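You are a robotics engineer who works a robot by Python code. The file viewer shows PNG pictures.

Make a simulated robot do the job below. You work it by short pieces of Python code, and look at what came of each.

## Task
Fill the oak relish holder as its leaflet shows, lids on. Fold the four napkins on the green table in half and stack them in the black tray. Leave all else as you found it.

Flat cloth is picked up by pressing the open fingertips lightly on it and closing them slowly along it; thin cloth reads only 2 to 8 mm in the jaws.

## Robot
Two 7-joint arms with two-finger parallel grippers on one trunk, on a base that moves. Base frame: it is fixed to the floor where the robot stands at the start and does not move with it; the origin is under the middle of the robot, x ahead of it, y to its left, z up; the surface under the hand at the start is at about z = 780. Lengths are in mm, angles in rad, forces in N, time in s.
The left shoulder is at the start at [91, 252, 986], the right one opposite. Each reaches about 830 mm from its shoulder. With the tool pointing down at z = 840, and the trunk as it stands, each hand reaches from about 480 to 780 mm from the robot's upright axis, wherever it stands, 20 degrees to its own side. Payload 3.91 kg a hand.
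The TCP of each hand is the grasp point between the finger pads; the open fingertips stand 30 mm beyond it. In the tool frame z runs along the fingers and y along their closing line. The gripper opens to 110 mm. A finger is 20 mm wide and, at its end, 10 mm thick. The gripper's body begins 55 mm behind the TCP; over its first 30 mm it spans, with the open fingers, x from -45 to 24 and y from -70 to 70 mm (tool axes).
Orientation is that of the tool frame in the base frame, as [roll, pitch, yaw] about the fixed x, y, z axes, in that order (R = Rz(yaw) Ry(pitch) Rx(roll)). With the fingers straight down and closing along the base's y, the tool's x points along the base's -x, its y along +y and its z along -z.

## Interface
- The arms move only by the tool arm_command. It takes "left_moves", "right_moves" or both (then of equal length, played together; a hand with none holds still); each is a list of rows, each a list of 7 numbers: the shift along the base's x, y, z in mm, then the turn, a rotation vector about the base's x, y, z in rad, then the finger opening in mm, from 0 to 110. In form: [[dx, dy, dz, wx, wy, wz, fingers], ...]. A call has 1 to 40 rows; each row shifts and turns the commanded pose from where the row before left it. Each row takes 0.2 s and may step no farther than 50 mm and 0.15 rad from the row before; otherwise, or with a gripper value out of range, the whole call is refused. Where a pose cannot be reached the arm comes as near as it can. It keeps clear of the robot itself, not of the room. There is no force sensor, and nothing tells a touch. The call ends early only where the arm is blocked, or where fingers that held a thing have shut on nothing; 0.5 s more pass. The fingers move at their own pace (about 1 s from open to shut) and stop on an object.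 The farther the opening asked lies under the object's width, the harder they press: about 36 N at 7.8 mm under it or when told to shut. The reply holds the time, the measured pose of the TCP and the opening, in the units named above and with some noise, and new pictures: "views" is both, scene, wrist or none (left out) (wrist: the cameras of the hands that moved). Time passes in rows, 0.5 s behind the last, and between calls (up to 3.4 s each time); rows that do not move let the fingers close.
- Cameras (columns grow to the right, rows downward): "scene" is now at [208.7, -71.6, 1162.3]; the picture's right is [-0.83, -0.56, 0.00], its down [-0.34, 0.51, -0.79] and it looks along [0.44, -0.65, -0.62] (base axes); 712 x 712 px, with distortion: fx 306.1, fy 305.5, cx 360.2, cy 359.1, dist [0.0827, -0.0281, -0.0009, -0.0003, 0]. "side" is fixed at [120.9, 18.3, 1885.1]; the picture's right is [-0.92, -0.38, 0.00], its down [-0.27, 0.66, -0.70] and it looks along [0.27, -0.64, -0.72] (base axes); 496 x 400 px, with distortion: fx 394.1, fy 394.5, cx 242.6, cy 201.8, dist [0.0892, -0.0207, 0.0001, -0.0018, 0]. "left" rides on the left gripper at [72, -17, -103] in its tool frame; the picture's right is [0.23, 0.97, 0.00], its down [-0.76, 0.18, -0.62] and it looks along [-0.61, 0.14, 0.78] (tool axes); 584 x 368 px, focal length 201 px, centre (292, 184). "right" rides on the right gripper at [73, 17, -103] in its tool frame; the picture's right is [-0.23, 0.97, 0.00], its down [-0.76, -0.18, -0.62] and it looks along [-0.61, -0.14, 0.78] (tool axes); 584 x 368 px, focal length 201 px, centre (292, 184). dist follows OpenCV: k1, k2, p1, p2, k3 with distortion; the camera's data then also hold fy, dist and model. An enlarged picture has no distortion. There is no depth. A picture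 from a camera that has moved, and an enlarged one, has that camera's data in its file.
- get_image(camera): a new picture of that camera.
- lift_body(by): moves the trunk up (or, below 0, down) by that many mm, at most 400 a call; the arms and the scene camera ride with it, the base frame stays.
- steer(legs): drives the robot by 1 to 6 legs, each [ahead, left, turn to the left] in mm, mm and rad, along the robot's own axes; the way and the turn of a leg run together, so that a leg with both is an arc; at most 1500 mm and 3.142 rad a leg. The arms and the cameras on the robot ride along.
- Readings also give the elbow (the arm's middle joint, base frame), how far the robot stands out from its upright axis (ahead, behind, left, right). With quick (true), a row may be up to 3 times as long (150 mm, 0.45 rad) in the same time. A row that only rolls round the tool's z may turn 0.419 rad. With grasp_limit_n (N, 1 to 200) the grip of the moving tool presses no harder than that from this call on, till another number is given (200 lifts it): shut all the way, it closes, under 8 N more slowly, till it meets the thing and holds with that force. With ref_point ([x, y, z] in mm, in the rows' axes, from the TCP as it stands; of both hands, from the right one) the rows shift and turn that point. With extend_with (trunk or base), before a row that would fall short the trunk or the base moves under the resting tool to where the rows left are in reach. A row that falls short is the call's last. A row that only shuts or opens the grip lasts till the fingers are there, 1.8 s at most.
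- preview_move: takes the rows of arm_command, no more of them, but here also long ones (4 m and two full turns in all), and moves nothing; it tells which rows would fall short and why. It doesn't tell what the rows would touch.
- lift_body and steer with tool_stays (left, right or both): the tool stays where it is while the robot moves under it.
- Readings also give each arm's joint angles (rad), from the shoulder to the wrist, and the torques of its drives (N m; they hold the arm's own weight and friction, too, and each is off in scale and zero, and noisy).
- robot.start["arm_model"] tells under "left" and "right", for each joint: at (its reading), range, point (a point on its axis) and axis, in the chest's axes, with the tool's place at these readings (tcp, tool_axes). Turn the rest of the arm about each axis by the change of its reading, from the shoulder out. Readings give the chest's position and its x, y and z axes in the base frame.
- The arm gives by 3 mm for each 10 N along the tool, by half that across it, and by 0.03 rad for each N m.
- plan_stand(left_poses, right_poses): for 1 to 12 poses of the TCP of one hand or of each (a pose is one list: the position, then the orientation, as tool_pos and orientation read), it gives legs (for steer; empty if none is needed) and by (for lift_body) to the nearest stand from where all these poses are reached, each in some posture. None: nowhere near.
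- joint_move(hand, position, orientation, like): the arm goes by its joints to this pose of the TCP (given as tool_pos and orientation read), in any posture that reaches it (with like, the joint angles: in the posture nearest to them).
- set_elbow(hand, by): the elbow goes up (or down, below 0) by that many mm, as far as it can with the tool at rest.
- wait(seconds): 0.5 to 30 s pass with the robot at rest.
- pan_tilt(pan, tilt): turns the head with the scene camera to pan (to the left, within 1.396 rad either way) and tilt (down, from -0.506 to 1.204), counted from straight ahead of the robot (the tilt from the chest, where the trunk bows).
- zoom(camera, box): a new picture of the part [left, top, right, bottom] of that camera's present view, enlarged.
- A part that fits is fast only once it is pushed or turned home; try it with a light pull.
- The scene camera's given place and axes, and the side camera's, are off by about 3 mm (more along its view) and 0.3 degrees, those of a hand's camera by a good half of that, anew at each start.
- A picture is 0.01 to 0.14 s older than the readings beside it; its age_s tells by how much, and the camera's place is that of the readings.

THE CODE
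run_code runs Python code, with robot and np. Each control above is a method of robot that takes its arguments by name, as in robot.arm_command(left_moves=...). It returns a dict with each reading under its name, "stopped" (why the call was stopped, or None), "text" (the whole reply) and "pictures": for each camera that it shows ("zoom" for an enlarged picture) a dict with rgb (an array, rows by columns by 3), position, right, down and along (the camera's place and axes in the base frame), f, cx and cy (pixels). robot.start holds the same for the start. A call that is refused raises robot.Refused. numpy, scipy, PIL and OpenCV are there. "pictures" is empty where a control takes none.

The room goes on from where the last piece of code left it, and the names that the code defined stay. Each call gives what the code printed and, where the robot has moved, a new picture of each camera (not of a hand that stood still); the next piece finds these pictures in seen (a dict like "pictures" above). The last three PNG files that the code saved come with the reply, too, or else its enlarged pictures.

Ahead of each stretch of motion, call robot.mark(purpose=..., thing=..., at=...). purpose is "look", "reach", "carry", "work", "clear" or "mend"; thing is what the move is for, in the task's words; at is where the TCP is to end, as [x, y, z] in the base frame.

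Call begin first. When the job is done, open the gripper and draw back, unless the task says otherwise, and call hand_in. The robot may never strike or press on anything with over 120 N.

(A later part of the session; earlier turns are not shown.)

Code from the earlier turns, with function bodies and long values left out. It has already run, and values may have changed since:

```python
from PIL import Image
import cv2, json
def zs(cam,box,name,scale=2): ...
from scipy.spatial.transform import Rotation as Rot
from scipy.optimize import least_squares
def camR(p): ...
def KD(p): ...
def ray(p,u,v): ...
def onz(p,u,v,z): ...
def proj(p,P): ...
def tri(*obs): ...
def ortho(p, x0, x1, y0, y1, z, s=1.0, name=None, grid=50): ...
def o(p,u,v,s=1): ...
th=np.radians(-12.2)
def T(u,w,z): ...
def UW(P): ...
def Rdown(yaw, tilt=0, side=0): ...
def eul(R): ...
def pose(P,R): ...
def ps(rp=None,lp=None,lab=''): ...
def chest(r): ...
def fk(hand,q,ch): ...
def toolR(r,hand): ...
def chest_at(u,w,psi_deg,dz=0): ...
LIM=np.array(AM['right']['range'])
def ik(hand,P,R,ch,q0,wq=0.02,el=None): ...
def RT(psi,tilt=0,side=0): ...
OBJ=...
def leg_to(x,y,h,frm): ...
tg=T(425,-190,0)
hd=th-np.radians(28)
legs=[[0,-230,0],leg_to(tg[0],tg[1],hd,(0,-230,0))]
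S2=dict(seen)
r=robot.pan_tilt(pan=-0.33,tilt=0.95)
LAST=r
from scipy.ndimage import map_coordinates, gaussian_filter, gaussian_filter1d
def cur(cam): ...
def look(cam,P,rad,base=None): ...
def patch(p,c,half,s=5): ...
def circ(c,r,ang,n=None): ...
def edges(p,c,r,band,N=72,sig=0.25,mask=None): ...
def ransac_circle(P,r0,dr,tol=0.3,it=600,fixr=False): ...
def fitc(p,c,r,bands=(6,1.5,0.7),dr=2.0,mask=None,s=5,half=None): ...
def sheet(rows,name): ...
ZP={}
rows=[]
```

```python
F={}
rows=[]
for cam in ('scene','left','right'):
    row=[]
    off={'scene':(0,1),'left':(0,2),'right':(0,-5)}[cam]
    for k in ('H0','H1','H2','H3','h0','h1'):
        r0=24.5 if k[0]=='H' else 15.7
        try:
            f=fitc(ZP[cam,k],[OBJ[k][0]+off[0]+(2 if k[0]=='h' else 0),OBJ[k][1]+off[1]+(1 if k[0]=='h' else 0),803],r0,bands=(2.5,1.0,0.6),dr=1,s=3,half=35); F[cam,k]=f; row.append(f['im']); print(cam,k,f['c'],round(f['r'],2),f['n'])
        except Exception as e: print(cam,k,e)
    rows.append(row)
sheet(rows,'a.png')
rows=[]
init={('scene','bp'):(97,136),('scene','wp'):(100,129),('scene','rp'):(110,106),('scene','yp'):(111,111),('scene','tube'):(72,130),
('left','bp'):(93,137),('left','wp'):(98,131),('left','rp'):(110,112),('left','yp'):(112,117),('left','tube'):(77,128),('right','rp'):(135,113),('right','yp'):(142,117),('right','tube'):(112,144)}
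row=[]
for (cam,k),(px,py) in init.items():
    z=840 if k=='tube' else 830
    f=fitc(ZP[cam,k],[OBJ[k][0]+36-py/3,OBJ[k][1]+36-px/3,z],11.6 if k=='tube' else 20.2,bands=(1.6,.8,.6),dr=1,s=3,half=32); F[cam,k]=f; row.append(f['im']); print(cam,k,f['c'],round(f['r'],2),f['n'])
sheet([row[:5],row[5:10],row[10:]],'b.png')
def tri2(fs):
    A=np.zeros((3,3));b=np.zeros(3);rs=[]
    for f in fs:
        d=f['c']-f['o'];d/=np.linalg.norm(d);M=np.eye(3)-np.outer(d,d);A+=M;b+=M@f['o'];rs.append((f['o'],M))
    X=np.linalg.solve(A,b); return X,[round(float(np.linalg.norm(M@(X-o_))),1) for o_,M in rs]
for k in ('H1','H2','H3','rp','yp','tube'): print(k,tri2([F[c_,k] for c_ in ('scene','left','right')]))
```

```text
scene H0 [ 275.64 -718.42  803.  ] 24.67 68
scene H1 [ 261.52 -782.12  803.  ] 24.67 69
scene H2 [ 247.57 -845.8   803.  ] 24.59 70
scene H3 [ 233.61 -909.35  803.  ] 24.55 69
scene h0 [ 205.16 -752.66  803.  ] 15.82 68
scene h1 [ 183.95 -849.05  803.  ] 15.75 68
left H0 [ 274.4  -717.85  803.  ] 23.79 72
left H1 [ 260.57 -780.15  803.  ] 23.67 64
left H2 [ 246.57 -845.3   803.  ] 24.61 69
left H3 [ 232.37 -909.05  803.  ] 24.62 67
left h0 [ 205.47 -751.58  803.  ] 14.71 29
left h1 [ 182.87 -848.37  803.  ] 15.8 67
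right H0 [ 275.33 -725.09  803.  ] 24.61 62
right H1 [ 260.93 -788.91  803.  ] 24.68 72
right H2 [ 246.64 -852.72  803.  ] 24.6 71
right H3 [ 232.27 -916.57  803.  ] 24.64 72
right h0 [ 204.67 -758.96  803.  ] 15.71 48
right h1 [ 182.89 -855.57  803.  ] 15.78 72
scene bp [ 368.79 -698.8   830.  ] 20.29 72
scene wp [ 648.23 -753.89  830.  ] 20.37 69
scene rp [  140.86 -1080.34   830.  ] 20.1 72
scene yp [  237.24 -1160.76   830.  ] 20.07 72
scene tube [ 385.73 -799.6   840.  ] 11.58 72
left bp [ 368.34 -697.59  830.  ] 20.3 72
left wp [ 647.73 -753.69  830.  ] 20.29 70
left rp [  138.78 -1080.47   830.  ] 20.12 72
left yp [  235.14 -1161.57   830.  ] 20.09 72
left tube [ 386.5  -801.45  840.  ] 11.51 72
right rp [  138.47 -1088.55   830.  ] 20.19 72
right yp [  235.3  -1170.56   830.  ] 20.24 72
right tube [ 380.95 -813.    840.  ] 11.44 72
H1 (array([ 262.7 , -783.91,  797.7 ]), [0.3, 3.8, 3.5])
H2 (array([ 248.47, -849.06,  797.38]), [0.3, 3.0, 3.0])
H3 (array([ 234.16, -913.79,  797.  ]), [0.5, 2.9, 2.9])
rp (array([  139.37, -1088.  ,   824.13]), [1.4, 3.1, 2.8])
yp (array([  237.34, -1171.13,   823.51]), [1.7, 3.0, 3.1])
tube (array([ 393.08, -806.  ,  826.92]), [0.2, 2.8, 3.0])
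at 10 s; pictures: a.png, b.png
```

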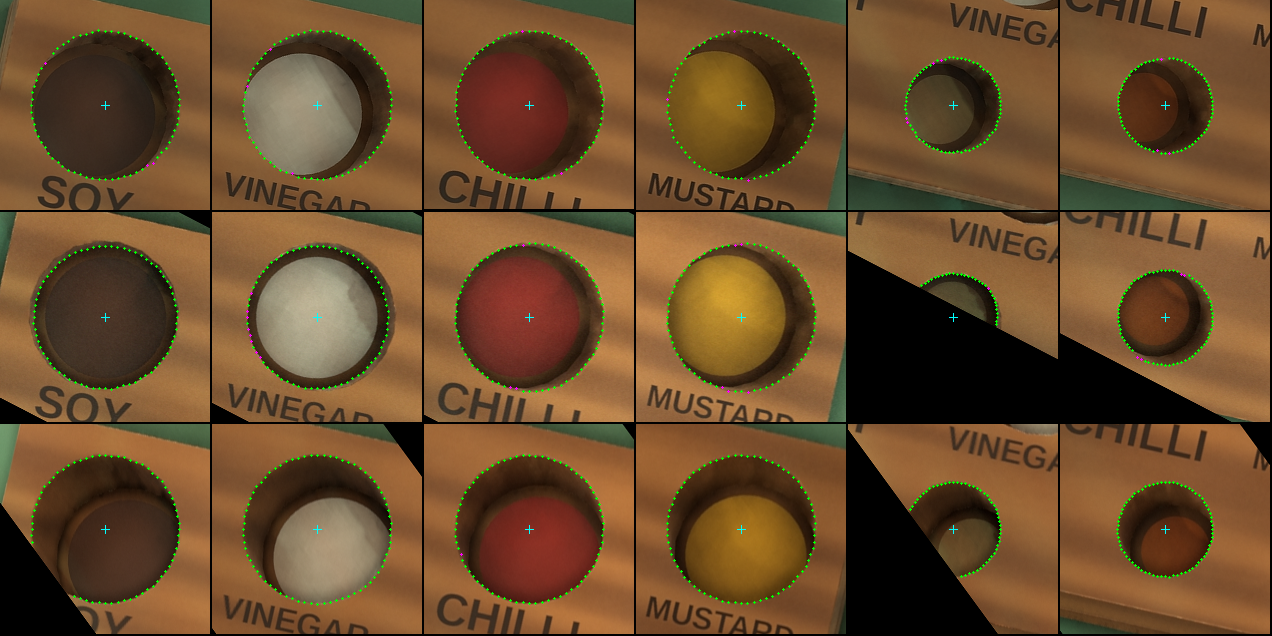

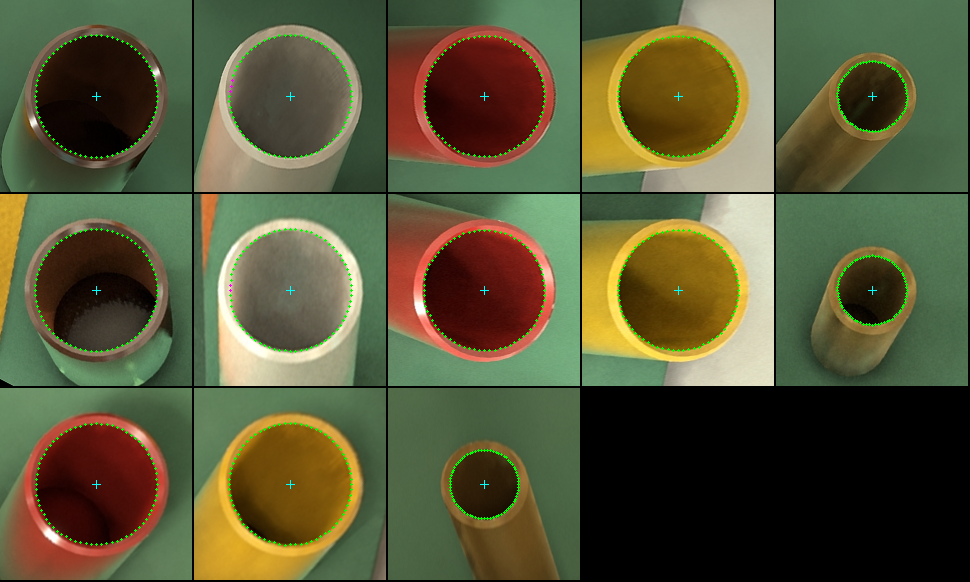

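```python
from scipy.spatial.transform import Slerp
CMD={}
def sync(r,hands=('left','right')):
    global LAST; LAST=r
    for h in hands: CMD[h]=[np.array(r[h+'_tool_pos'],float),toolR(r,h),CMD[h][2] if h in CMD else 110.]
sync(LAST)
def dense(start,wps,blend):
    Ps=[start[0]];Rs=[start[1]];Gs=[start[2]]
    for w in wps:
        Ps.append(np.array(w[0],float) if w[0] is not None else Ps[-1]); Rs.append(w[1] if len(w)>1 and w[1] is not None else Rs[-1]); Gs.append(w[2] if len(w)>2 and w[2] is not None else Gs[-1])
    Ps=np.array(Ps); RR=Rot.from_matrix(np.array(Rs))
    seg=[max(np.linalg.norm(Ps[i+1]-Ps[i]),(RR[i+1]*RR[i].inv()).magnitude()*320,1e-3) for i in range(len(Ps)-1)]
    S=np.r_[0,np.cumsum(seg)]; sl=Slerp(S,RR)
    def at(s):
        b=min(blend,s,S[-1]-s); ss=np.clip(s+np.linspace(-b,b,9),0,S[-1])
        P=np.stack([np.interp(ss,S,Ps[:,k]) for k in range(3)],1).mean(0)
        return P,sl(ss).mean().as_matrix(),float(np.interp(s,S,Gs))
    return at,S[-1]
def prof(L,v,v0=None,v1=None,acc=16.):
    v0=min(v,v0 or 14); v1=min(v,v1 or 8)
    for n in range(1,200):
        i=np.arange(n); st=np.minimum(np.minimum(v0+acc*i,v1+acc*(n-1-i)),v)
        if st.sum()>=L: return np.cumsum(st)/st.sum()*L
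def traj(hand,wps,v=44,v0=None,v1=None,blend=25,start=None):
    at,L=dense(start or CMD[hand],wps,blend)
    return [at(min(s,L)) for s in prof(L,v,v0,v1)]
def torows(hand,tr):
    P,R,_=CMD[hand]; rows=[]
    for p,r,g in tr:
        rows.append([*map(float,p-P),*map(float,Rot.from_matrix(r@R.T).as_rotvec()),float(np.clip(g,0,110))]); P,R=p,r
    return rows
def pad(trs):
    n=max(len(t) for t in trs.values()); return {h:t+[t[-1]]*(n-len(t)) for h,t in trs.items()}
def brief(r,hands):
    for h in hands:
        P=np.array(r[h+'_tool_pos']); er=Rot.from_matrix(toolR(r,h)@CMD[h][1].T).as_rotvec()
        print(h,'t',r['t'],P,'uw',UW(P)[:2].round(0),'err',P-CMD[h][0],(er*1000).round(0),'grip',r[h+'_grip_width'],'elb',UW(r[h+'_elbow']).round(0),'chestz',r['chest position'][2]); print('   q',r[h+'_joint angles'],'tau',r[h+'_joint torques'])
def run(views='none',**kw):
    global LAST
    trs=pad({h:kw.pop(h) for h in ('left','right') if h in kw})
    r=robot.arm_command(**{h+'_moves':torows(h,t) for h,t in trs.items()},views=views,**kw)
    for h,t in trs.items(): CMD[h]=list(t[-1])
    LAST=r; brief(r,trs)
    if r['stopped']: print('STOPPED',r['stopped'],r['text'][:400]); sync(r,tuple(trs))
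    return r
def prev(**kw):
    trs=pad(kw); r=robot.preview_move(**{h+'_moves':torows(h,t) for h,t in trs.items()}); print('preview',len(list(trs.values())[0]),'rows:',r['text']); return r
def boxd(P,lo,hi): return np.linalg.norm(np.maximum(np.maximum(lo-P,P-hi),0),axis=-1)
def spheres(hand,q,ch):
    p,R,pts,axs=fk(hand,q,ch); out=[]
    for t in np.linspace(0,1,6): out.append((pts[1]+(pts[3]-pts[1])*t,68,'upper'))
    for t in np.linspace(0,0.75,7): out.append((pts[3]+(pts[5]-pts[3])*t,70,'fore'))
    out.append((pts[5],58,'wrist')); out.append((p-130*R[:,2],45,'flange'))
    for y in(-48,0,48):
        for z in (-70,-100): out.append((p+R@np.array([-10,y,z]),36,'body'))
    out.append((p+R@np.array([85,17 if hand=='right' else -17,-115]),28,'cam'))
    return out
WALLU,WALLW=1137.,600.
def envd(sp):
    best={}
    for c,r,n in sp:
        x=UW(c)
        for k,d in (('shelf',boxd(x,np.array([508,380,1112]),np.array([1050,620,1140]))),('leaf',boxd(x,np.array([555,395,1140]),np.array([1010,620,1480]))),('brk',boxd(x,np.array([540,500,970]),np.array([565,620,1112]))),('rwall',WALLU-x[0]),('bwall',WALLW-x[1]),('table',boxd(x,np.array([0,0,0]),np.array([1137,600,777])))):
            if k not in best or d-r<best[k][0]: best[k]=(round(float(d-r)),n)
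    return best
def check(ch=None,q0=None,verbose=True,**kw):
    trs=pad(kw); ch=ch or chest(LAST); q={h:np.array((q0 or {}).get(h,LAST[h+'_joint angles'])) for h in('left','right')}; best={}; em={h:0 for h in trs}
    for i in range(len(list(trs.values())[0])):
        for h,t in trs.items():
            q[h],e,er,pts=ik(h,t[i][0],t[i][1],ch,q[h]); em[h]=max(em[h],e)
        sp={h:spheres(h,q[h],ch) for h in q}
        for h in trs:
            for k,v in envd(sp[h]).items():
                if (h,k) not in best or v[0]<best[h,k][0]: best[h,k]=(*v,i)
        d=min((np.linalg.norm(a[0]-b[0])-a[1]-b[1],a[2],b[2]) for a in sp['left'] for b in sp['right'])
        if 'arms' not in best or d[0]<best['arms'][0]: best['arms']=(round(d[0]),d[1],d[2],i)
    print('clear',{k:v for k,v in best.items() if v[0]<70},'ikerr',{h:round(e,1) for h,e in em.items()})
    if verbose:
        for h in trs: print('  ',h,q[h],'elbow',UW(fk(h,q[h],ch)[2][3]).round(0))
    return q
tl=traj('left',[([368.5,-698,905],RT(40),68)])
tr=traj('right',[([120,-1070,990],RT(55),80),([138.5,-1087,905],RT(60),68)])
check(left=tl,right=tr); prev(left=tl,right=tr)
# later right-hand poses, coarse
def coarse(lst): return [(np.array(p,float),R,68) for p,R in lst]
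seq=coarse([([138.5,-1087,905],RT(60)),([138.5,-1087,837],RT(60)),([138.5,-1087,900],RT(60)),([247,-850,900],RT(60)),([247,-850,845],RT(60)),([247,-850,920],RT(60)),([235,-1170,900],RT(85,12)),([235,-1170,837],RT(85,12)),([235,-1170,900],RT(85,12)),([233,-914,900],RT(70,12)),([233,-914,845],RT(70,12)),([233,-914,930],RT(70,12)),([252,-1025,820],RT(60)),([252,-1025,930],RT(60)),([275,-722,930],RT(60)),([275,-722,880],RT(60)),([275,-722,930],RT(60)),([400,-932,820],RT(50)),([330,-1135,820],RT(60,10))])
prev(right=seq)
```

```text
clear {('left', 'shelf'): (63, 'fore', 5), ('right', 'rwall'): (46, 'body', 8)} ikerr {'left': np.float64(0.0), 'right': np.float64(0.0)}
   left [ 2.12  0.37 -1.61  1.94  1.58 -1.53  1.37] elbow [ 309.  319. 1107.]
   right [-0.22  2.3   0.32  1.75  2.07 -0.99  0.97] elbow [ 976. -206. 1251.]
preview 9 rows: every row is in reach
preview 19 rows: right hand would fall short: row 4, 6, 15, 16, 17, 18, 19 (row 4: the arm would meet the other arm; short by 4.0 mm and 0.0 rad; another posture of the arm reaches the last pose; with extend_with the robot looks for a place from which the rows are in reach)
at 10 s; pictures: scene, side
```

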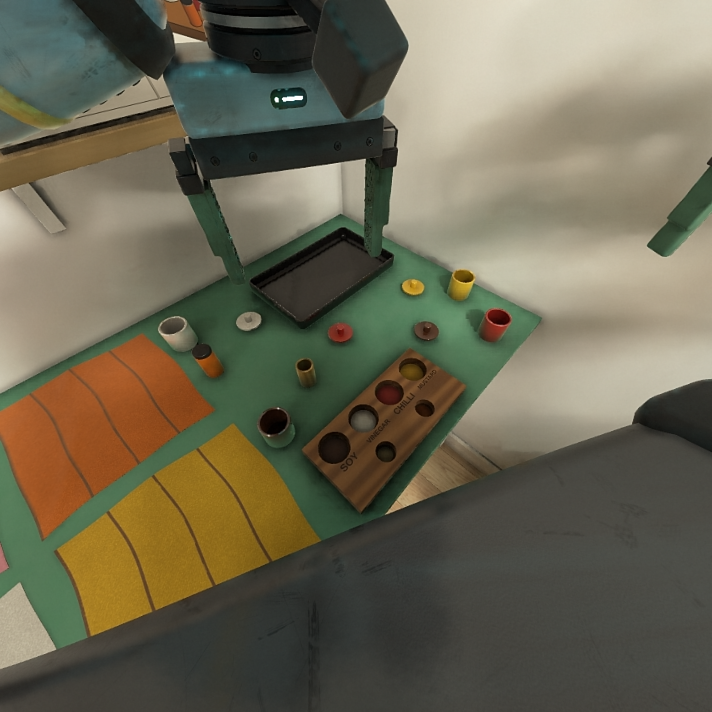

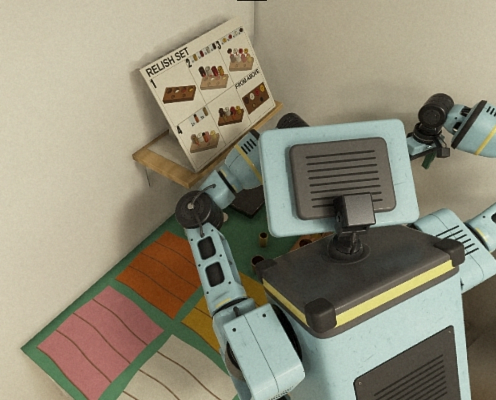

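```python
def ik_el(hand,P,R,ch,q0,ez):
    def f(q):
        p,Rt,pts,_=fk(hand,q,ch)
        return np.concatenate([(p-P)/100,Rot.from_matrix(Rt@R.T).as_rotvec()*2,[(pts[3][2]-ez)/1000]])
    s=least_squares(f,np.clip(q0,LIM[:,0]+1e-3,LIM[:,1]-1e-3),bounds=(LIM[:,0],LIM[:,1])); return s.x,s.cost
ch=chest(LAST); q0=np.array(LAST['right_joint angles'])
for ez in (1000,1050,1100):
    q1,cst=ik_el('right',np.array([138.5,-1087,905]),RT(60),ch,np.array([1.04,1.12,-0.42,1.68,0.99,-1.75,1.56]),ez); print(ez,q1,cst)
    if ez==1050:
        QR=q1
        for t in np.linspace(0,1,6):
            q=q0+(q1-q0)*t; print('  ',UW(fk('right',q,ch)[0]).round(0),{k:v for k,v in envd(spheres('right',q,ch)).items() if v[0]<90})
q=QR
for p,R,g in seq:
    q,e,er,pts=ik('right',p,R,ch,q); print(p,q,round(e,1),UW(pts[3]).round(0),{k:v for k,v in envd(spheres('right',q,ch)).items() if v[0]<45 and k!='table'})
```

```text
1000 [ 1.41  1.03 -0.66  1.75  1.28 -1.91  1.07] 5.0112086573789526e-27
1050 [ 1.69  1.14 -1.07  1.75  1.43 -1.73  1.11] 4.063857911928424e-28
   [ 984.  -89. 1105.] {'rwall': (70, 'body')}
   [1023.  -98. 1061.] {'rwall': (31, 'body')}
   [1043.  -84. 1010.] {'rwall': (10, 'body')}
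   [1047.  -50.  961.] {'rwall': (7, 'body')}
   [1038.    0.  925.] {'rwall': (20, 'body')}
   [1022.   57.  905.] {'rwall': (46, 'body')}
1100 [ 2.1   1.18 -1.59  1.75  1.57 -1.55  1.12] 2.1191617497843394e-18
[  138.5 -1087.    905. ] [ 1.69  1.14 -1.07  1.75  1.43 -1.73  1.11] 0.0 [1012. -249. 1050.] {}
[  138.5 -1087.    837. ] [ 1.58  1.13 -1.12  1.73  1.36 -1.58  1.1 ] 0.0 [1008. -252. 1030.] {}
[  138.5 -1087.    900. ] [ 1.68  1.14 -1.07  1.75  1.43 -1.72  1.11] 0.0 [1011. -249. 1049.] {}
[ 247. -850.  900.] [ 1.81  0.71 -1.28  2.11  1.44 -1.77  1.91] 0.0 [ 977. -107. 1033.] {}
[ 247. -850.  845.] [ 1.72  0.71 -1.35  2.09  1.32 -1.69  1.88] 0.0 [ 974. -115. 1007.] {}
[ 247. -850.  920.] [ 1.89  0.71 -1.3   2.11  1.51 -1.76  1.92] 0.0 [ 980. -104. 1053.] {}
[  235. -1170.   900.] [ 1.96  0.84 -1.39  1.29  1.25 -1.59  1.42] 0.0 [ 997. -140. 1073.] {'rwall': (19, 'body')}
[  235. -1170.   837.] [ 1.86  0.82 -1.42  1.25  1.22 -1.48  1.43] 0.0 [ 993. -138. 1047.] {'rwall': (19, 'body')}
[  235. -1170.   900.] [ 1.96  0.84 -1.39  1.29  1.25 -1.59  1.42] 0.0 [ 997. -140. 1072.] {'rwall': (19, 'body')}
[ 233. -914.  900.] [ 1.91  0.82 -1.41  2.13  1.29 -1.75  1.99] 0.0 [ 994. -136. 1061.] {}
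[ 233. -914.  845.] [ 1.82  0.82 -1.48  2.1   1.17 -1.66  1.99] 0.0 [ 991. -140. 1036.] {}
[ 233. -914.  930.] [ 2.01  0.82 -1.42  2.13  1.38 -1.76  2.  ] 0.0 [ 996. -134. 1084.] {}
[  252. -1025.   820.] [ 1.83  0.85 -1.47  1.62  1.39 -1.49  1.33] 0.0 [ 995. -147. 1040.] {}
[  252. -1025.   930.] [ 2.    0.86 -1.39  1.66  1.52 -1.69  1.35] 0.0 [ 999. -146. 1084.] {}
[ 275. -722.  930.] [ 2.02  0.38 -1.43  2.13  1.57 -1.7   2.3 ] 0.0 [ 917.  -10. 1079.] {}
[ 275. -722.  880.] [ 1.93  0.39 -1.52  2.13  1.45 -1.64  2.29] 0.0 [ 917.  -15. 1051.] {}
[ 275. -722.  930.] [ 2.02  0.38 -1.43  2.13  1.57 -1.7   2.3 ] 0.0 [ 917.  -10. 1080.] {}
[ 400. -932.  820.] [ 1.91  0.37 -1.56  1.28  1.43 -1.48  1.29] 0.0 [ 912.  -12. 1043.] {}
[  330. -1135.   820.] [ 1.93  0.58 -1.57  1.03  1.35 -1.34  1.03] 0.0 [ 958.  -65. 1053.] {}
at 10 s; pictures: none, as the robot has not moved
```

```python
robot.mark(purpose='reach',thing='brown soy pot (left hand), red chilli pot (right hand)',at=[368.5,-698,905])
r=run(left=tl,right=tr)
```

```text
left t 12.0 [ 368.1 -697.9  905.1] uw [593. 199.] err [-0.4  0.1  0.1] [ 2.  4. -4.] grip 69.1 elb [ 309.  319. 1094.] chestz 1109.0
   q [2.075, 0.368, -1.564, 1.941, 1.559, -1.576, 1.365] tau [22.96, 1.49, 7.6, 0.75, 0.21, 0.0, -0.02]
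right t 12.0 [  138.7 -1087.1   904.1] uw [1022.   57.] err [ 0.2 -0.1 -0.9] [1. 2. 2.] grip 69.1 elb [ 978. -207. 1247.] chestz 1109.0
   q [-0.227, 2.293, 0.34, 1.749, 2.061, -1.009, 0.979] tau [15.51, 6.65, 5.77, -2.95, -0.07, 0.16, 0.04]
at 12 s; pictures: scene, right, left, side
```

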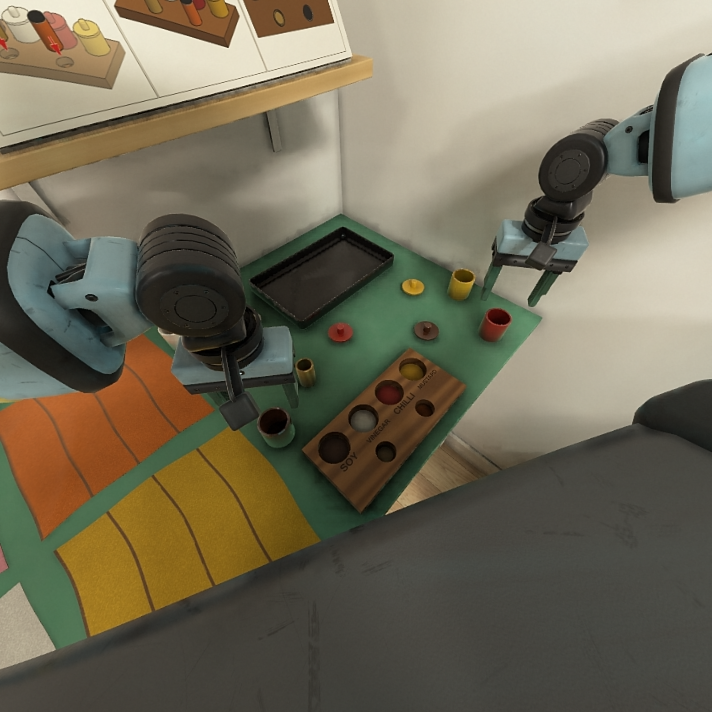

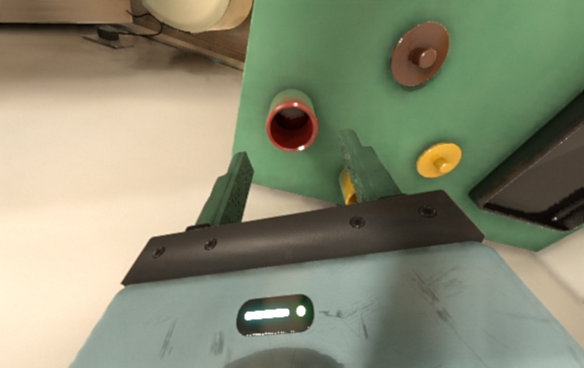

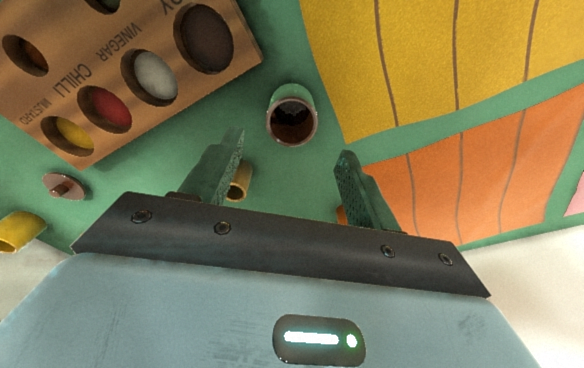

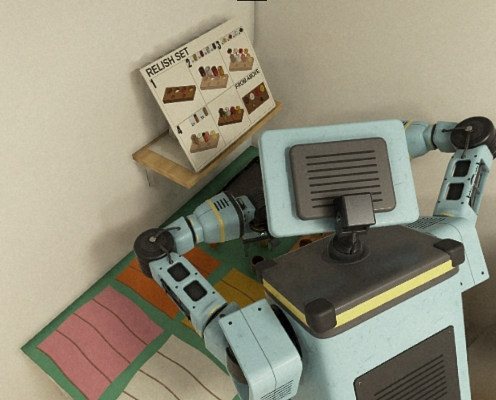

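```python
def meas(cam,c,r,rad=None,base=None,bands=(2.5,1.0,0.6),dr=1,mask=None,s=5):
    p=look(cam,c,rad or r+10,base); f=fitc(p,c,r,bands=bands,dr=dr,mask=mask,s=s); f['p']=p; return f
b=cur('left'); row=[]; G={}
for k in ('H0','H1','H2','H3','bp'):
    c0=F['scene',k]['c']; f=meas('left',c0,20.3 if k=='bp' else 24.6,base=b,s=4); G['left',k]=f; row.append(f['im'])
    print('left',k,f['c'],round(f['r'],2),f['n'],'cam',f['o'],'prev',F['left',k]['c'],round(F['left',k]['r'],2))
f=meas('right',F['right','rp']['c'],20.2,s=4); G['right','rp']=f; row.append(f['im']); print('right rp',f['c'],f['r'],f['n'],f['o'],F['right','rp']['r'],F['right','rp']['o'])
sheet([row[:3],row[3:]],'a.png')
zl=zs('left',[200,90,400,216],'b.png',2); zr=zs('right',[200,90,400,216],'c.png',2)
def z_from_r(f1,f2):
    # same circle fitted on one plane z0 from two camera heights
    z0=f1['c'][2]; k1=f1['r']/(f1['o'][2]-z0); k2=f2['r']/(f2['o'][2]-z0)
    z=(k1*f1['o'][2]-k2*f2['o'][2])/(k1-k2); return z,k1*(f1['o'][2]-z)
for k in ('H2','H3','bp'): print(k,z_from_r(F['left',k],G['left',k]))
print('rp',z_from_r(F['right','rp'],G['right','rp']))
```

```text
left H0 [ 273.26 -714.59  803.  ] 24.49 68 cam [ 311.2 -650.5 1008.9] prev [ 274.4  -717.85  803.  ] 23.79
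left H1 [ 259.09 -777.71  803.  ] 24.46 68 cam [ 311.2 -650.5 1008.9] prev [ 260.57 -780.15  803.  ] 23.67
left H2 [ 244.88 -840.82  803.  ] 24.31 69 cam [ 311.2 -650.5 1008.9] prev [ 246.57 -845.3   803.  ] 24.61
left H3 [ 230.67 -903.49  803.  ] 24.21 70 cam [ 311.2 -650.5 1008.9] prev [ 232.37 -909.05  803.  ] 24.62
left bp [ 365.9 -695.7  830. ] 20.2 72 cam [ 311.2 -650.5 1008.9] prev [ 368.34 -697.59  830.  ] 20.3
right rp [  139.07 -1089.56   830.  ] 20.236615728219938 72 [  133.6 -1013.6  1007.3] 20.186233501638135 [ -39.9 -958.5 1207.2]
H2 (np.float64(797.9323095849695), np.float64(24.91088556603898))
H3 (np.float64(795.9181670741145), np.float64(25.03836829341986))
bp (np.float64(828.436271711579), np.float64(20.380504516096686))
rp (np.float64(830.8310920961162), np.float64(20.141756780764414))
at 12 s; pictures: a.png, b.png, c.png
```

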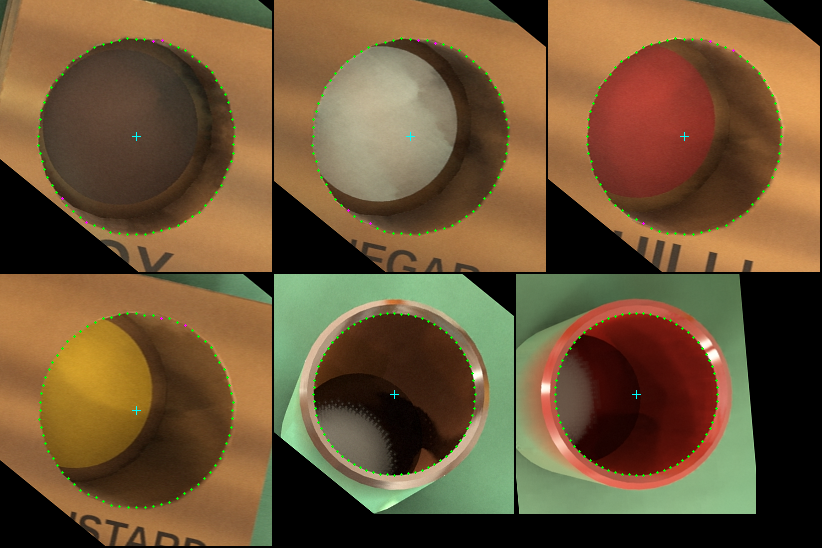

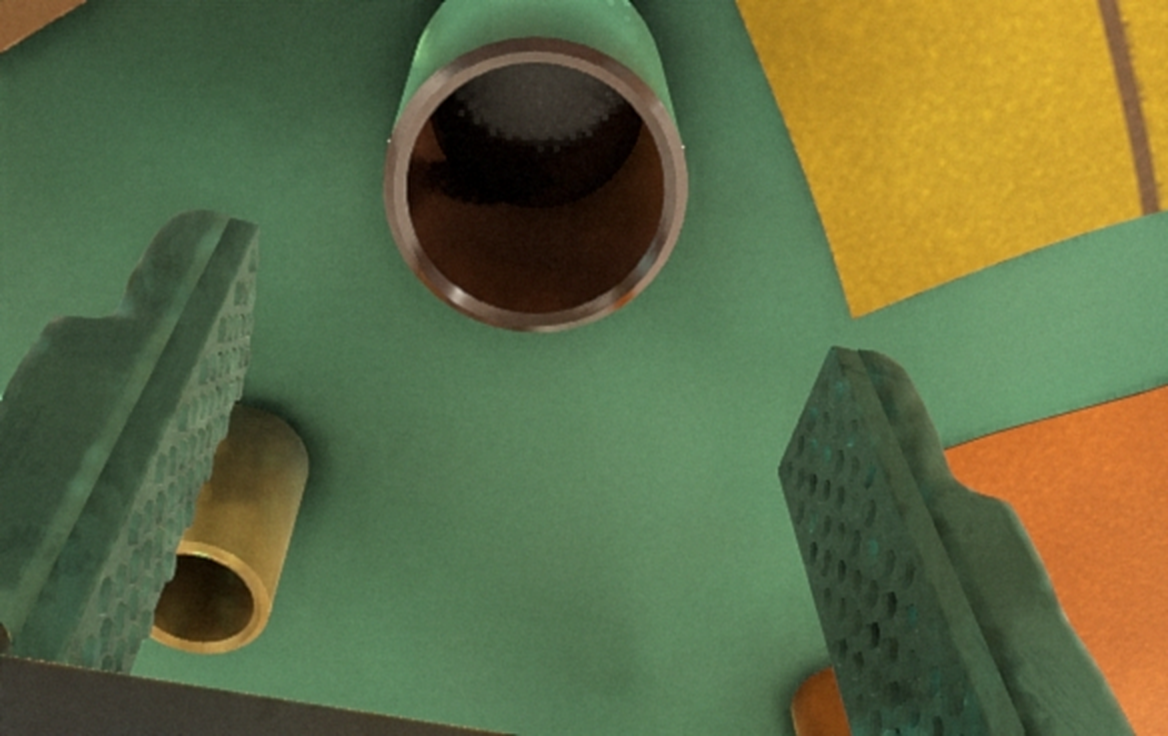

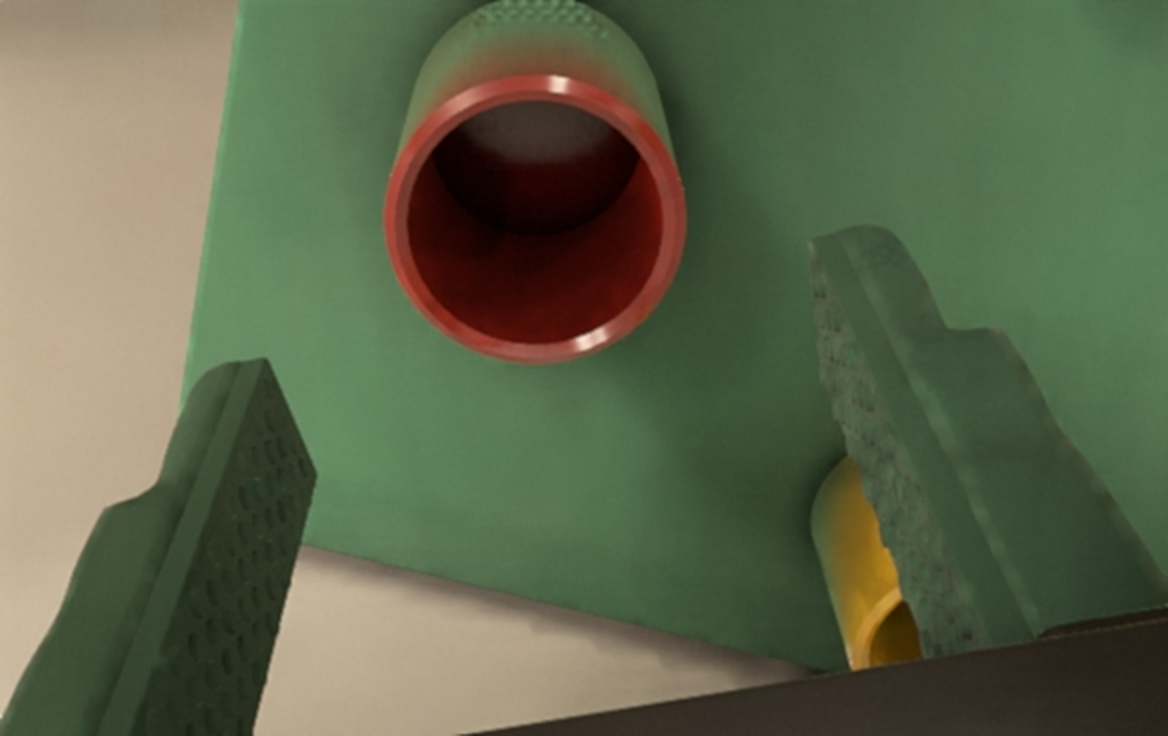

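```python
def fitc(p,c,r,bands=(6,1.5,0.7),dr=2.0,mask=None,s=5,half=None):
    c=np.array(c,float); r0=r
    for bnd in bands:
        P,g=edges(p,c,r,bnd,mask=mask); cc,r,inl=ransac_circle(P,r0,dr); c[:2]=cc
    half=half or int(r0+10); im=patch(p,c,half,s).copy()
    for q,k in zip(P,inl):
        cv2.circle(im,(int(round((c[1]+half-q[1])*s)),int(round((c[0]+half-q[0])*s))),1,(0,255,0) if k else (255,0,255),-1)
    cv2.drawMarker(im,(int(half*s),int(half*s)),(0,255,255),cv2.MARKER_CROSS,8)
    o_=np.array(p['position'],float); D=(P[inl]-o_)@camR(p).T
    return dict(c=c,r=r,n=int(inl.sum()),im=im,o=o_,R=camR(p),D=D/np.linalg.norm(D,axis=1)[:,None],p=p)
V={'s0':{},'l0':{},'r0':{},'l1':{},'r1':{}}
for (cam,k),f in F.items():
    if cam=='left' and k in('H0','H1','h0'): continue
    V[cam[0]+'0'][k]=fitc(ZP[cam,k],f['c'],f['r'],bands=(.6,),dr=.5)
for (cam,k),f in G.items(): V[cam[0]+'1'][k]=fitc(f['p'],f['c'],f['r'],bands=(.6,),dr=.5)
b=cur('left')
V['l1']['h1']=meas('left',F['scene','h1']['c']+[-2.5,5,0],15.7,base=b)
def grp(k): return 'H' if k[0]=='H' else 'h' if k[0]=='h' else 'p' if k in('bp','wp','rp','yp') else 'l' if k in('bl','wl','rl','yl') else k
def zg(k): return 'H' if k[0] in 'Hh' else grp(k)
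def bundle(V,show=True):
    keys=sorted({k for v in V.values() for k in v}); rg=sorted({grp(k) for k in keys}); zs_=sorted({zg(k) for k in keys}); vs=list(V)
    first={k:next(v[k] for v in V.values() if k in v) for k in keys}
    x0=np.r_[np.concatenate([first[k]['c'][:2] for k in keys]),[next(first[k]['r'] for k in keys if grp(k)==g) for g in rg],[next(first[k]['c'][2] for k in keys if zg(k)==g) for g in zs_],np.zeros(6*len(vs))]
    def un(x):
        n=2*len(keys); return dict(zip(keys,x[:n].reshape(-1,2))),dict(zip(rg,x[n:n+len(rg)])),dict(zip(zs_,x[n+len(rg):n+len(rg)+len(zs_)])),dict(zip(vs,x[n+len(rg)+len(zs_):].reshape(-1,6)))
    def f(x):
        C,Rr,Z,Dv=un(x); e=[]
        for vn,v in V.items():
            dR=Rot.from_rotvec(Dv[vn][3:]/1000).as_matrix(); e.append(Dv[vn][:3]/3.); e.append(Dv[vn][3:]/7.)
            for k,ob in v.items():
                d=ob['D']@ob['R']@dR.T; o_=ob['o']+Dv[vn][:3]; P=o_+d*((Z[zg(k)]-o_[2])/d[:,2])[:,None]
                e.append((np.linalg.norm(P[:,:2]-C[k],axis=1)-Rr[grp(k)])/0.4)
        return np.concatenate(e)
    s=least_squares(f,x0); C,Rr,Z,Dv=un(s.x)
    if show:
        print('rms',np.sqrt(np.mean(s.fun**2))*.4); print({k:round(v,2) for k,v in Rr.items()},{k:round(v,2) for k,v in Z.items()}); print(C)
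        for k,v in Dv.items(): print(k,v)
    return C,Rr,Z,Dv
C,RAD,ZZ,DV=bundle(V)
print([np.linalg.norm(C[f'H{i}']-C[f'H{i+1}']) for i in range(3)],np.linalg.norm(C['h0']-C['h1']))
def totool(P,hand,r=None): r=r or LAST; return (np.array(P)-r[hand+'_tool_pos'])@toolR(r,hand)
def tip(p,u,v,hand,zt=30.):
    o_,d=ray(p,(u+.5)/2-.5,(v+.5)/2-.5); o_=totool(o_,hand); d=d@toolR(LAST,hand); return o_+d*(zt-o_[2])/d[2]
print('left tips',tip(zl,258,222,'left'),tip(zl,834,347,'left'),tip(zl,779,470,'left'))
print('right tips',tip(zr,810,241,'right'),tip(zr,267,358,'right'),tip(zr,317,476,'right'))
```

```text
rms 0.10769040172401555
{'H': np.float64(24.68), 'h': np.float64(15.82), 'p': np.float64(20.21), 'tube': np.float64(11.73)} {'H': np.float64(802.6), 'p': np.float64(830.43), 'tube': np.float64(832.64)}
{'H0': array([ 273.89, -720.92]), 'H1': array([ 259.75, -784.87]), 'H2': array([ 245.66, -848.93]), 'H3': array([ 231.5 , -912.92]), 'bp': array([ 366.73, -701.  ]), 'h0': array([ 203.27, -755.19]), 'h1': array([ 181.86, -852.17]), 'rp': array([  138.06, -1085.04]), 'tube': array([ 387.93, -805.7 ]), 'wp': array([ 644.41, -756.32]), 'yp': array([  234.84, -1166.21])}
s0 [ 0.65  0.55  0.19 -5.6   4.89 -2.49]
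l0 [ 0.18 -1.49 -0.65 -5.01  3.16  1.82]
r0 [-0.68  1.34 -0.46  2.2  -0.21  5.25]
l1 [ 0.85 -4.33  0.43 -6.61  1.73  5.24]
r1 [-1.    3.93  0.5   2.92 -0.04 -0.29]
[np.float64(65.49347361684457), np.float64(65.59186249058271), np.float64(65.53337558826149)] 99.30886862779849
left tips [  9.87 -35.73  30.  ] [ 9.78 37.34 30.  ] [-9.85 37.23 30.  ]
right tips [ 7.2  35.95 30.  ] [  6.94 -33.2   30.  ] [-11.96 -33.22  30.  ]
at 12 s; pictures: 115_zoom.png
```

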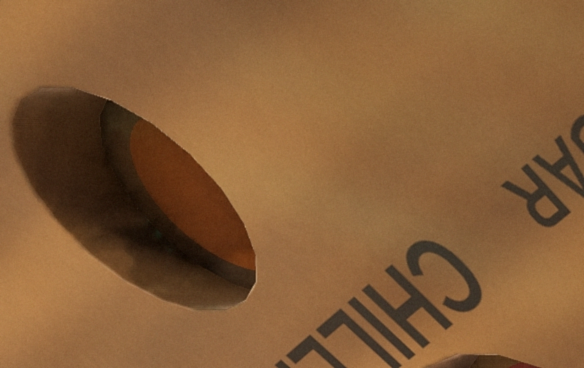

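```python
TIP={'left':np.array([2.8,0,24.7]),'right':np.array([-3.5,1.2,31.7])}
def hold(hand,g,n=1,after=None):
    p,R,_=(after[-1] if after else CMD[hand]); return [(p,R,g)]*n
R=CMD['left'][1]
P=np.array([365.9,-695.7,810])-R@TIP['left']; print(P)
robot.mark(purpose='reach',thing='brown soy pot',at=P.tolist())
t=traj('left',[(P,R,68)],v=30,v1=8); t+=hold('left',0,1,t)
r=run(left=t,grasp_limit_n=25)
b=cur('left')
f=meas('left',[365.9,-695.7,830],20.2,base=b); print(f['c'],f['r'],f['n'],totool(f['c'],'left'))
f2=meas('left',f['c'],23.6,base=b,bands=(.8,.5),dr=.6); print(f2['c'],f2['r'],f2['n'])
sheet([[f['im'],f2['im']]],'a.png')
zl=zs('left',[200,90,400,216],'b.png',2)
```

```text
[ 367.62 -697.91  834.7 ]
left t 14.6 [ 367.2 -697.5  834.6] uw [593. 198.] err [-0.42  0.41 -0.1 ] [ 2.  4. -4.] grip 47.1 elb [ 309.  317. 1057.] chestz 1109.5
   q [1.967, 0.361, -1.665, 1.915, 1.417, -1.48, 1.356] tau [23.21, 1.56, 7.46, 1.36, 0.2, 0.0, -0.05]
[ 365.61 -695.25  830.  ] 20.138793465853073 72 [2.73 0.12 4.61]
[ 365.64 -695.22  830.  ] 23.68233907103552 69
at 15 s; pictures: scene, left, side, a.png, b.png
```

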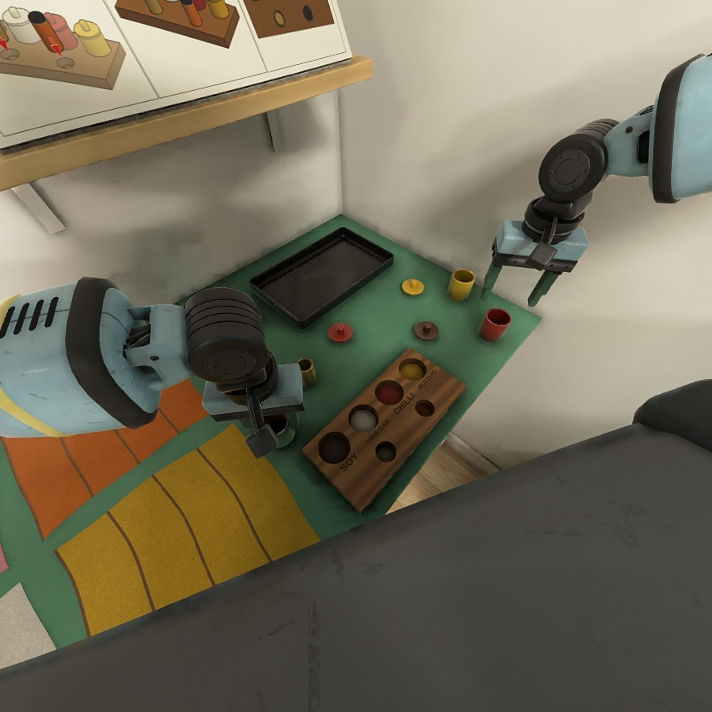

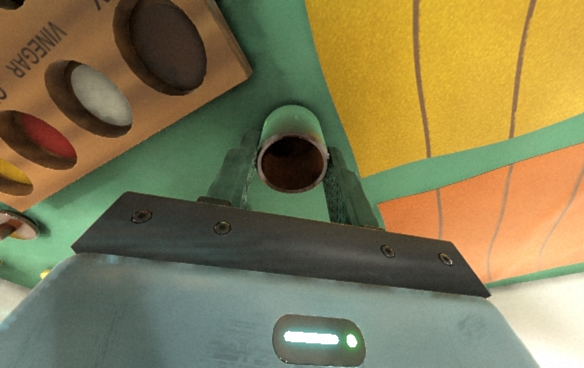

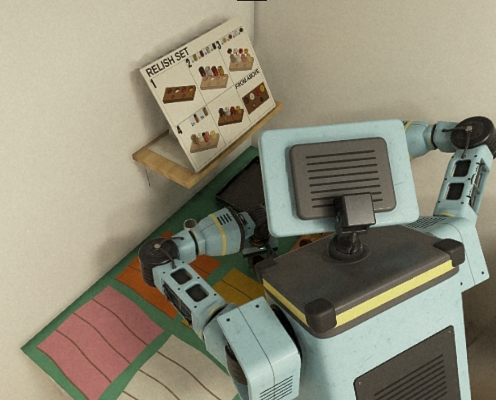

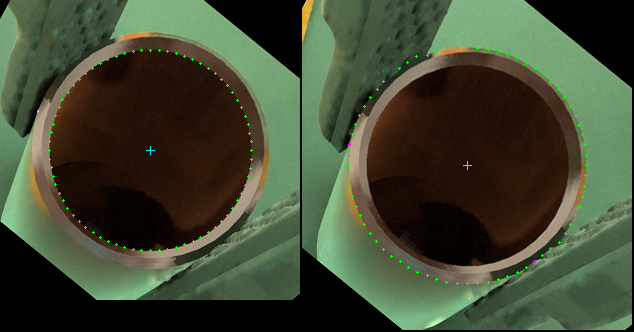

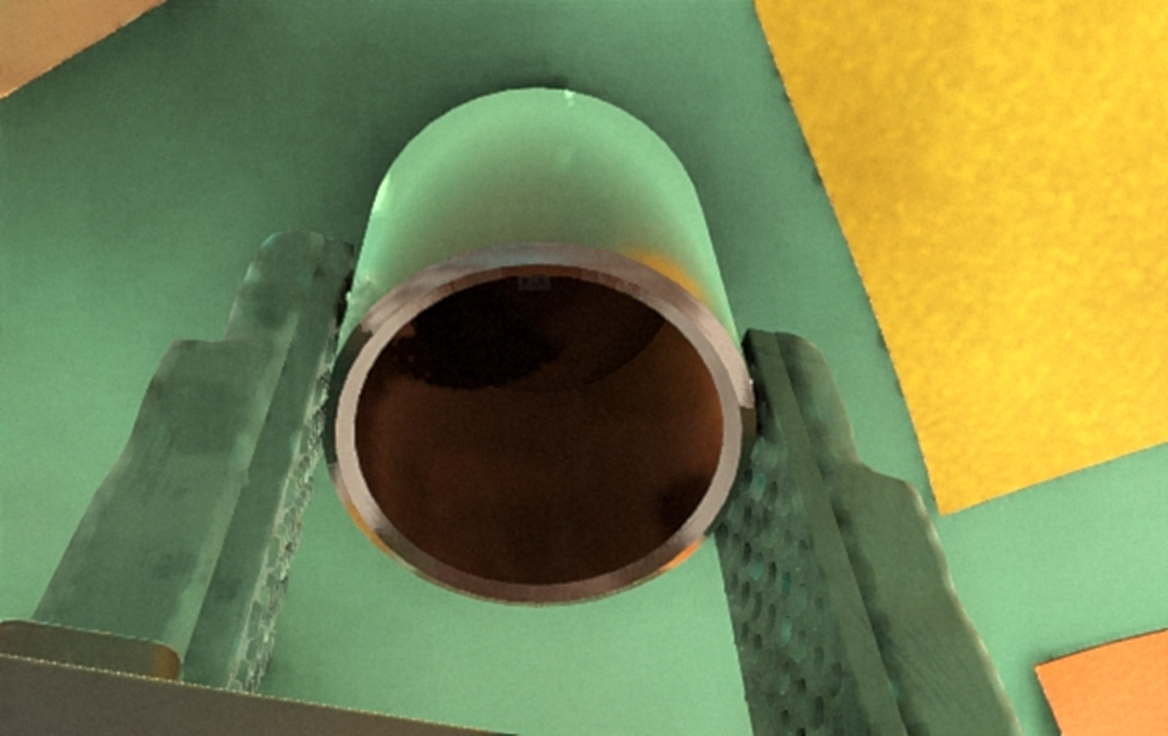

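```python
print('left tips',tip(zl,352,243,'left'),tip(zl,748,330,'left'))
def by_r(f,r): return f['o']+(f['c']-f['o'])*r/f['r']
def m3(cam,c,r,base=None,**kw):
    f=meas(cam,c,r,base=base,**kw); X=by_r(f,r)
    if abs(X[2]-f['c'][2])>0.6:
        f=fitc(f['p'],X,r,bands=(.7,),dr=.6,mask=kw.get('mask')); X=by_r(f,r)
    f['X']=X; return f
RIM=totool(by_r(f,20.21),'left'); print('rim in tool',RIM)
h=m3('left',[273.2,-714.6,802.5],24.68,base=b); print(h['X'],h['n'])
HP=53.5
R=CMD['left'][1]; P0=CMD['left'][0]
tgt=h['X']+[0,0,HP+16]-R@RIM; print(tgt)
t=traj('left',[(P0+[0,0,50],R,0),(tgt+[0,0,6],R,0),(tgt,R,0)],v=30,blend=14,v0=10)
print([np.round(x[0]).tolist() for x in t])
robot.mark(purpose='carry',thing='brown soy pot',at=(tgt-[0,0,34]).tolist())
r=run(left=t)
b=cur('left')
f=m3('left',np.array(r['left_tool_pos'])+toolR(r,'left')@RIM,20.21,base=b); print('rim',f['X'],f['n'],totool(f['X'],'left'))
h0=m3('left',h['X'],24.68,base=b); print('H0',h0['X'],h0['c'],h0['r'],h0['n'])
h1=m3('left',h['X']+[-14.14,-63.95,0],24.68,base=b); print('H1',h1['X'],h1['n'],'->H0',h1['X']-[-14.14,-63.95,0])
sheet([[f['im'],h0['im'],h1['im']]],'a.png')
zl=zs('left',[200,60,400,186],'b.png',2)
```

```text
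left tips [  9.54 -24.51  30.  ] [ 9.33 25.84 30.  ]
rim in tool [2.49 0.18 4.99]
[ 272.38 -715.    801.07] 57
[ 273.76 -717.08  875.56]
[[368.0, -698.0, 844.0], [368.0, -698.0, 869.0], [354.0, -701.0, 884.0], [326.0, -706.0, 883.0], [298.0, -712.0, 882.0], [277.0, -716.0, 880.0], [274.0, -717.0, 876.0]]
left t 16.4 [ 273.7 -717.   875.4] uw [632. 111.] err [-0.06  0.08 -0.16] [ 1.  2. -4.] grip 47.1 elb [ 382.  292. 1075.] chestz 1109.8
   q [2.019, 0.133, -1.613, 1.932, 1.489, -1.546, 1.595] tau [21.85, 1.73, 7.71, 1.5, 0.16, 0.1, -0.07]
rim [ 272.26 -714.78  870.44] 72 [2.62 0.22 4.97]
H0 [ 272.82 -715.73  800.3 ] [ 272.31 -715.31  801.95] 24.45253482681492 46
H1 [ 258.02 -776.35  806.01] 47 ->H0 [ 272.16 -712.4   806.01]
at 16 s; pictures: scene, left, side, a.png, b.png
```

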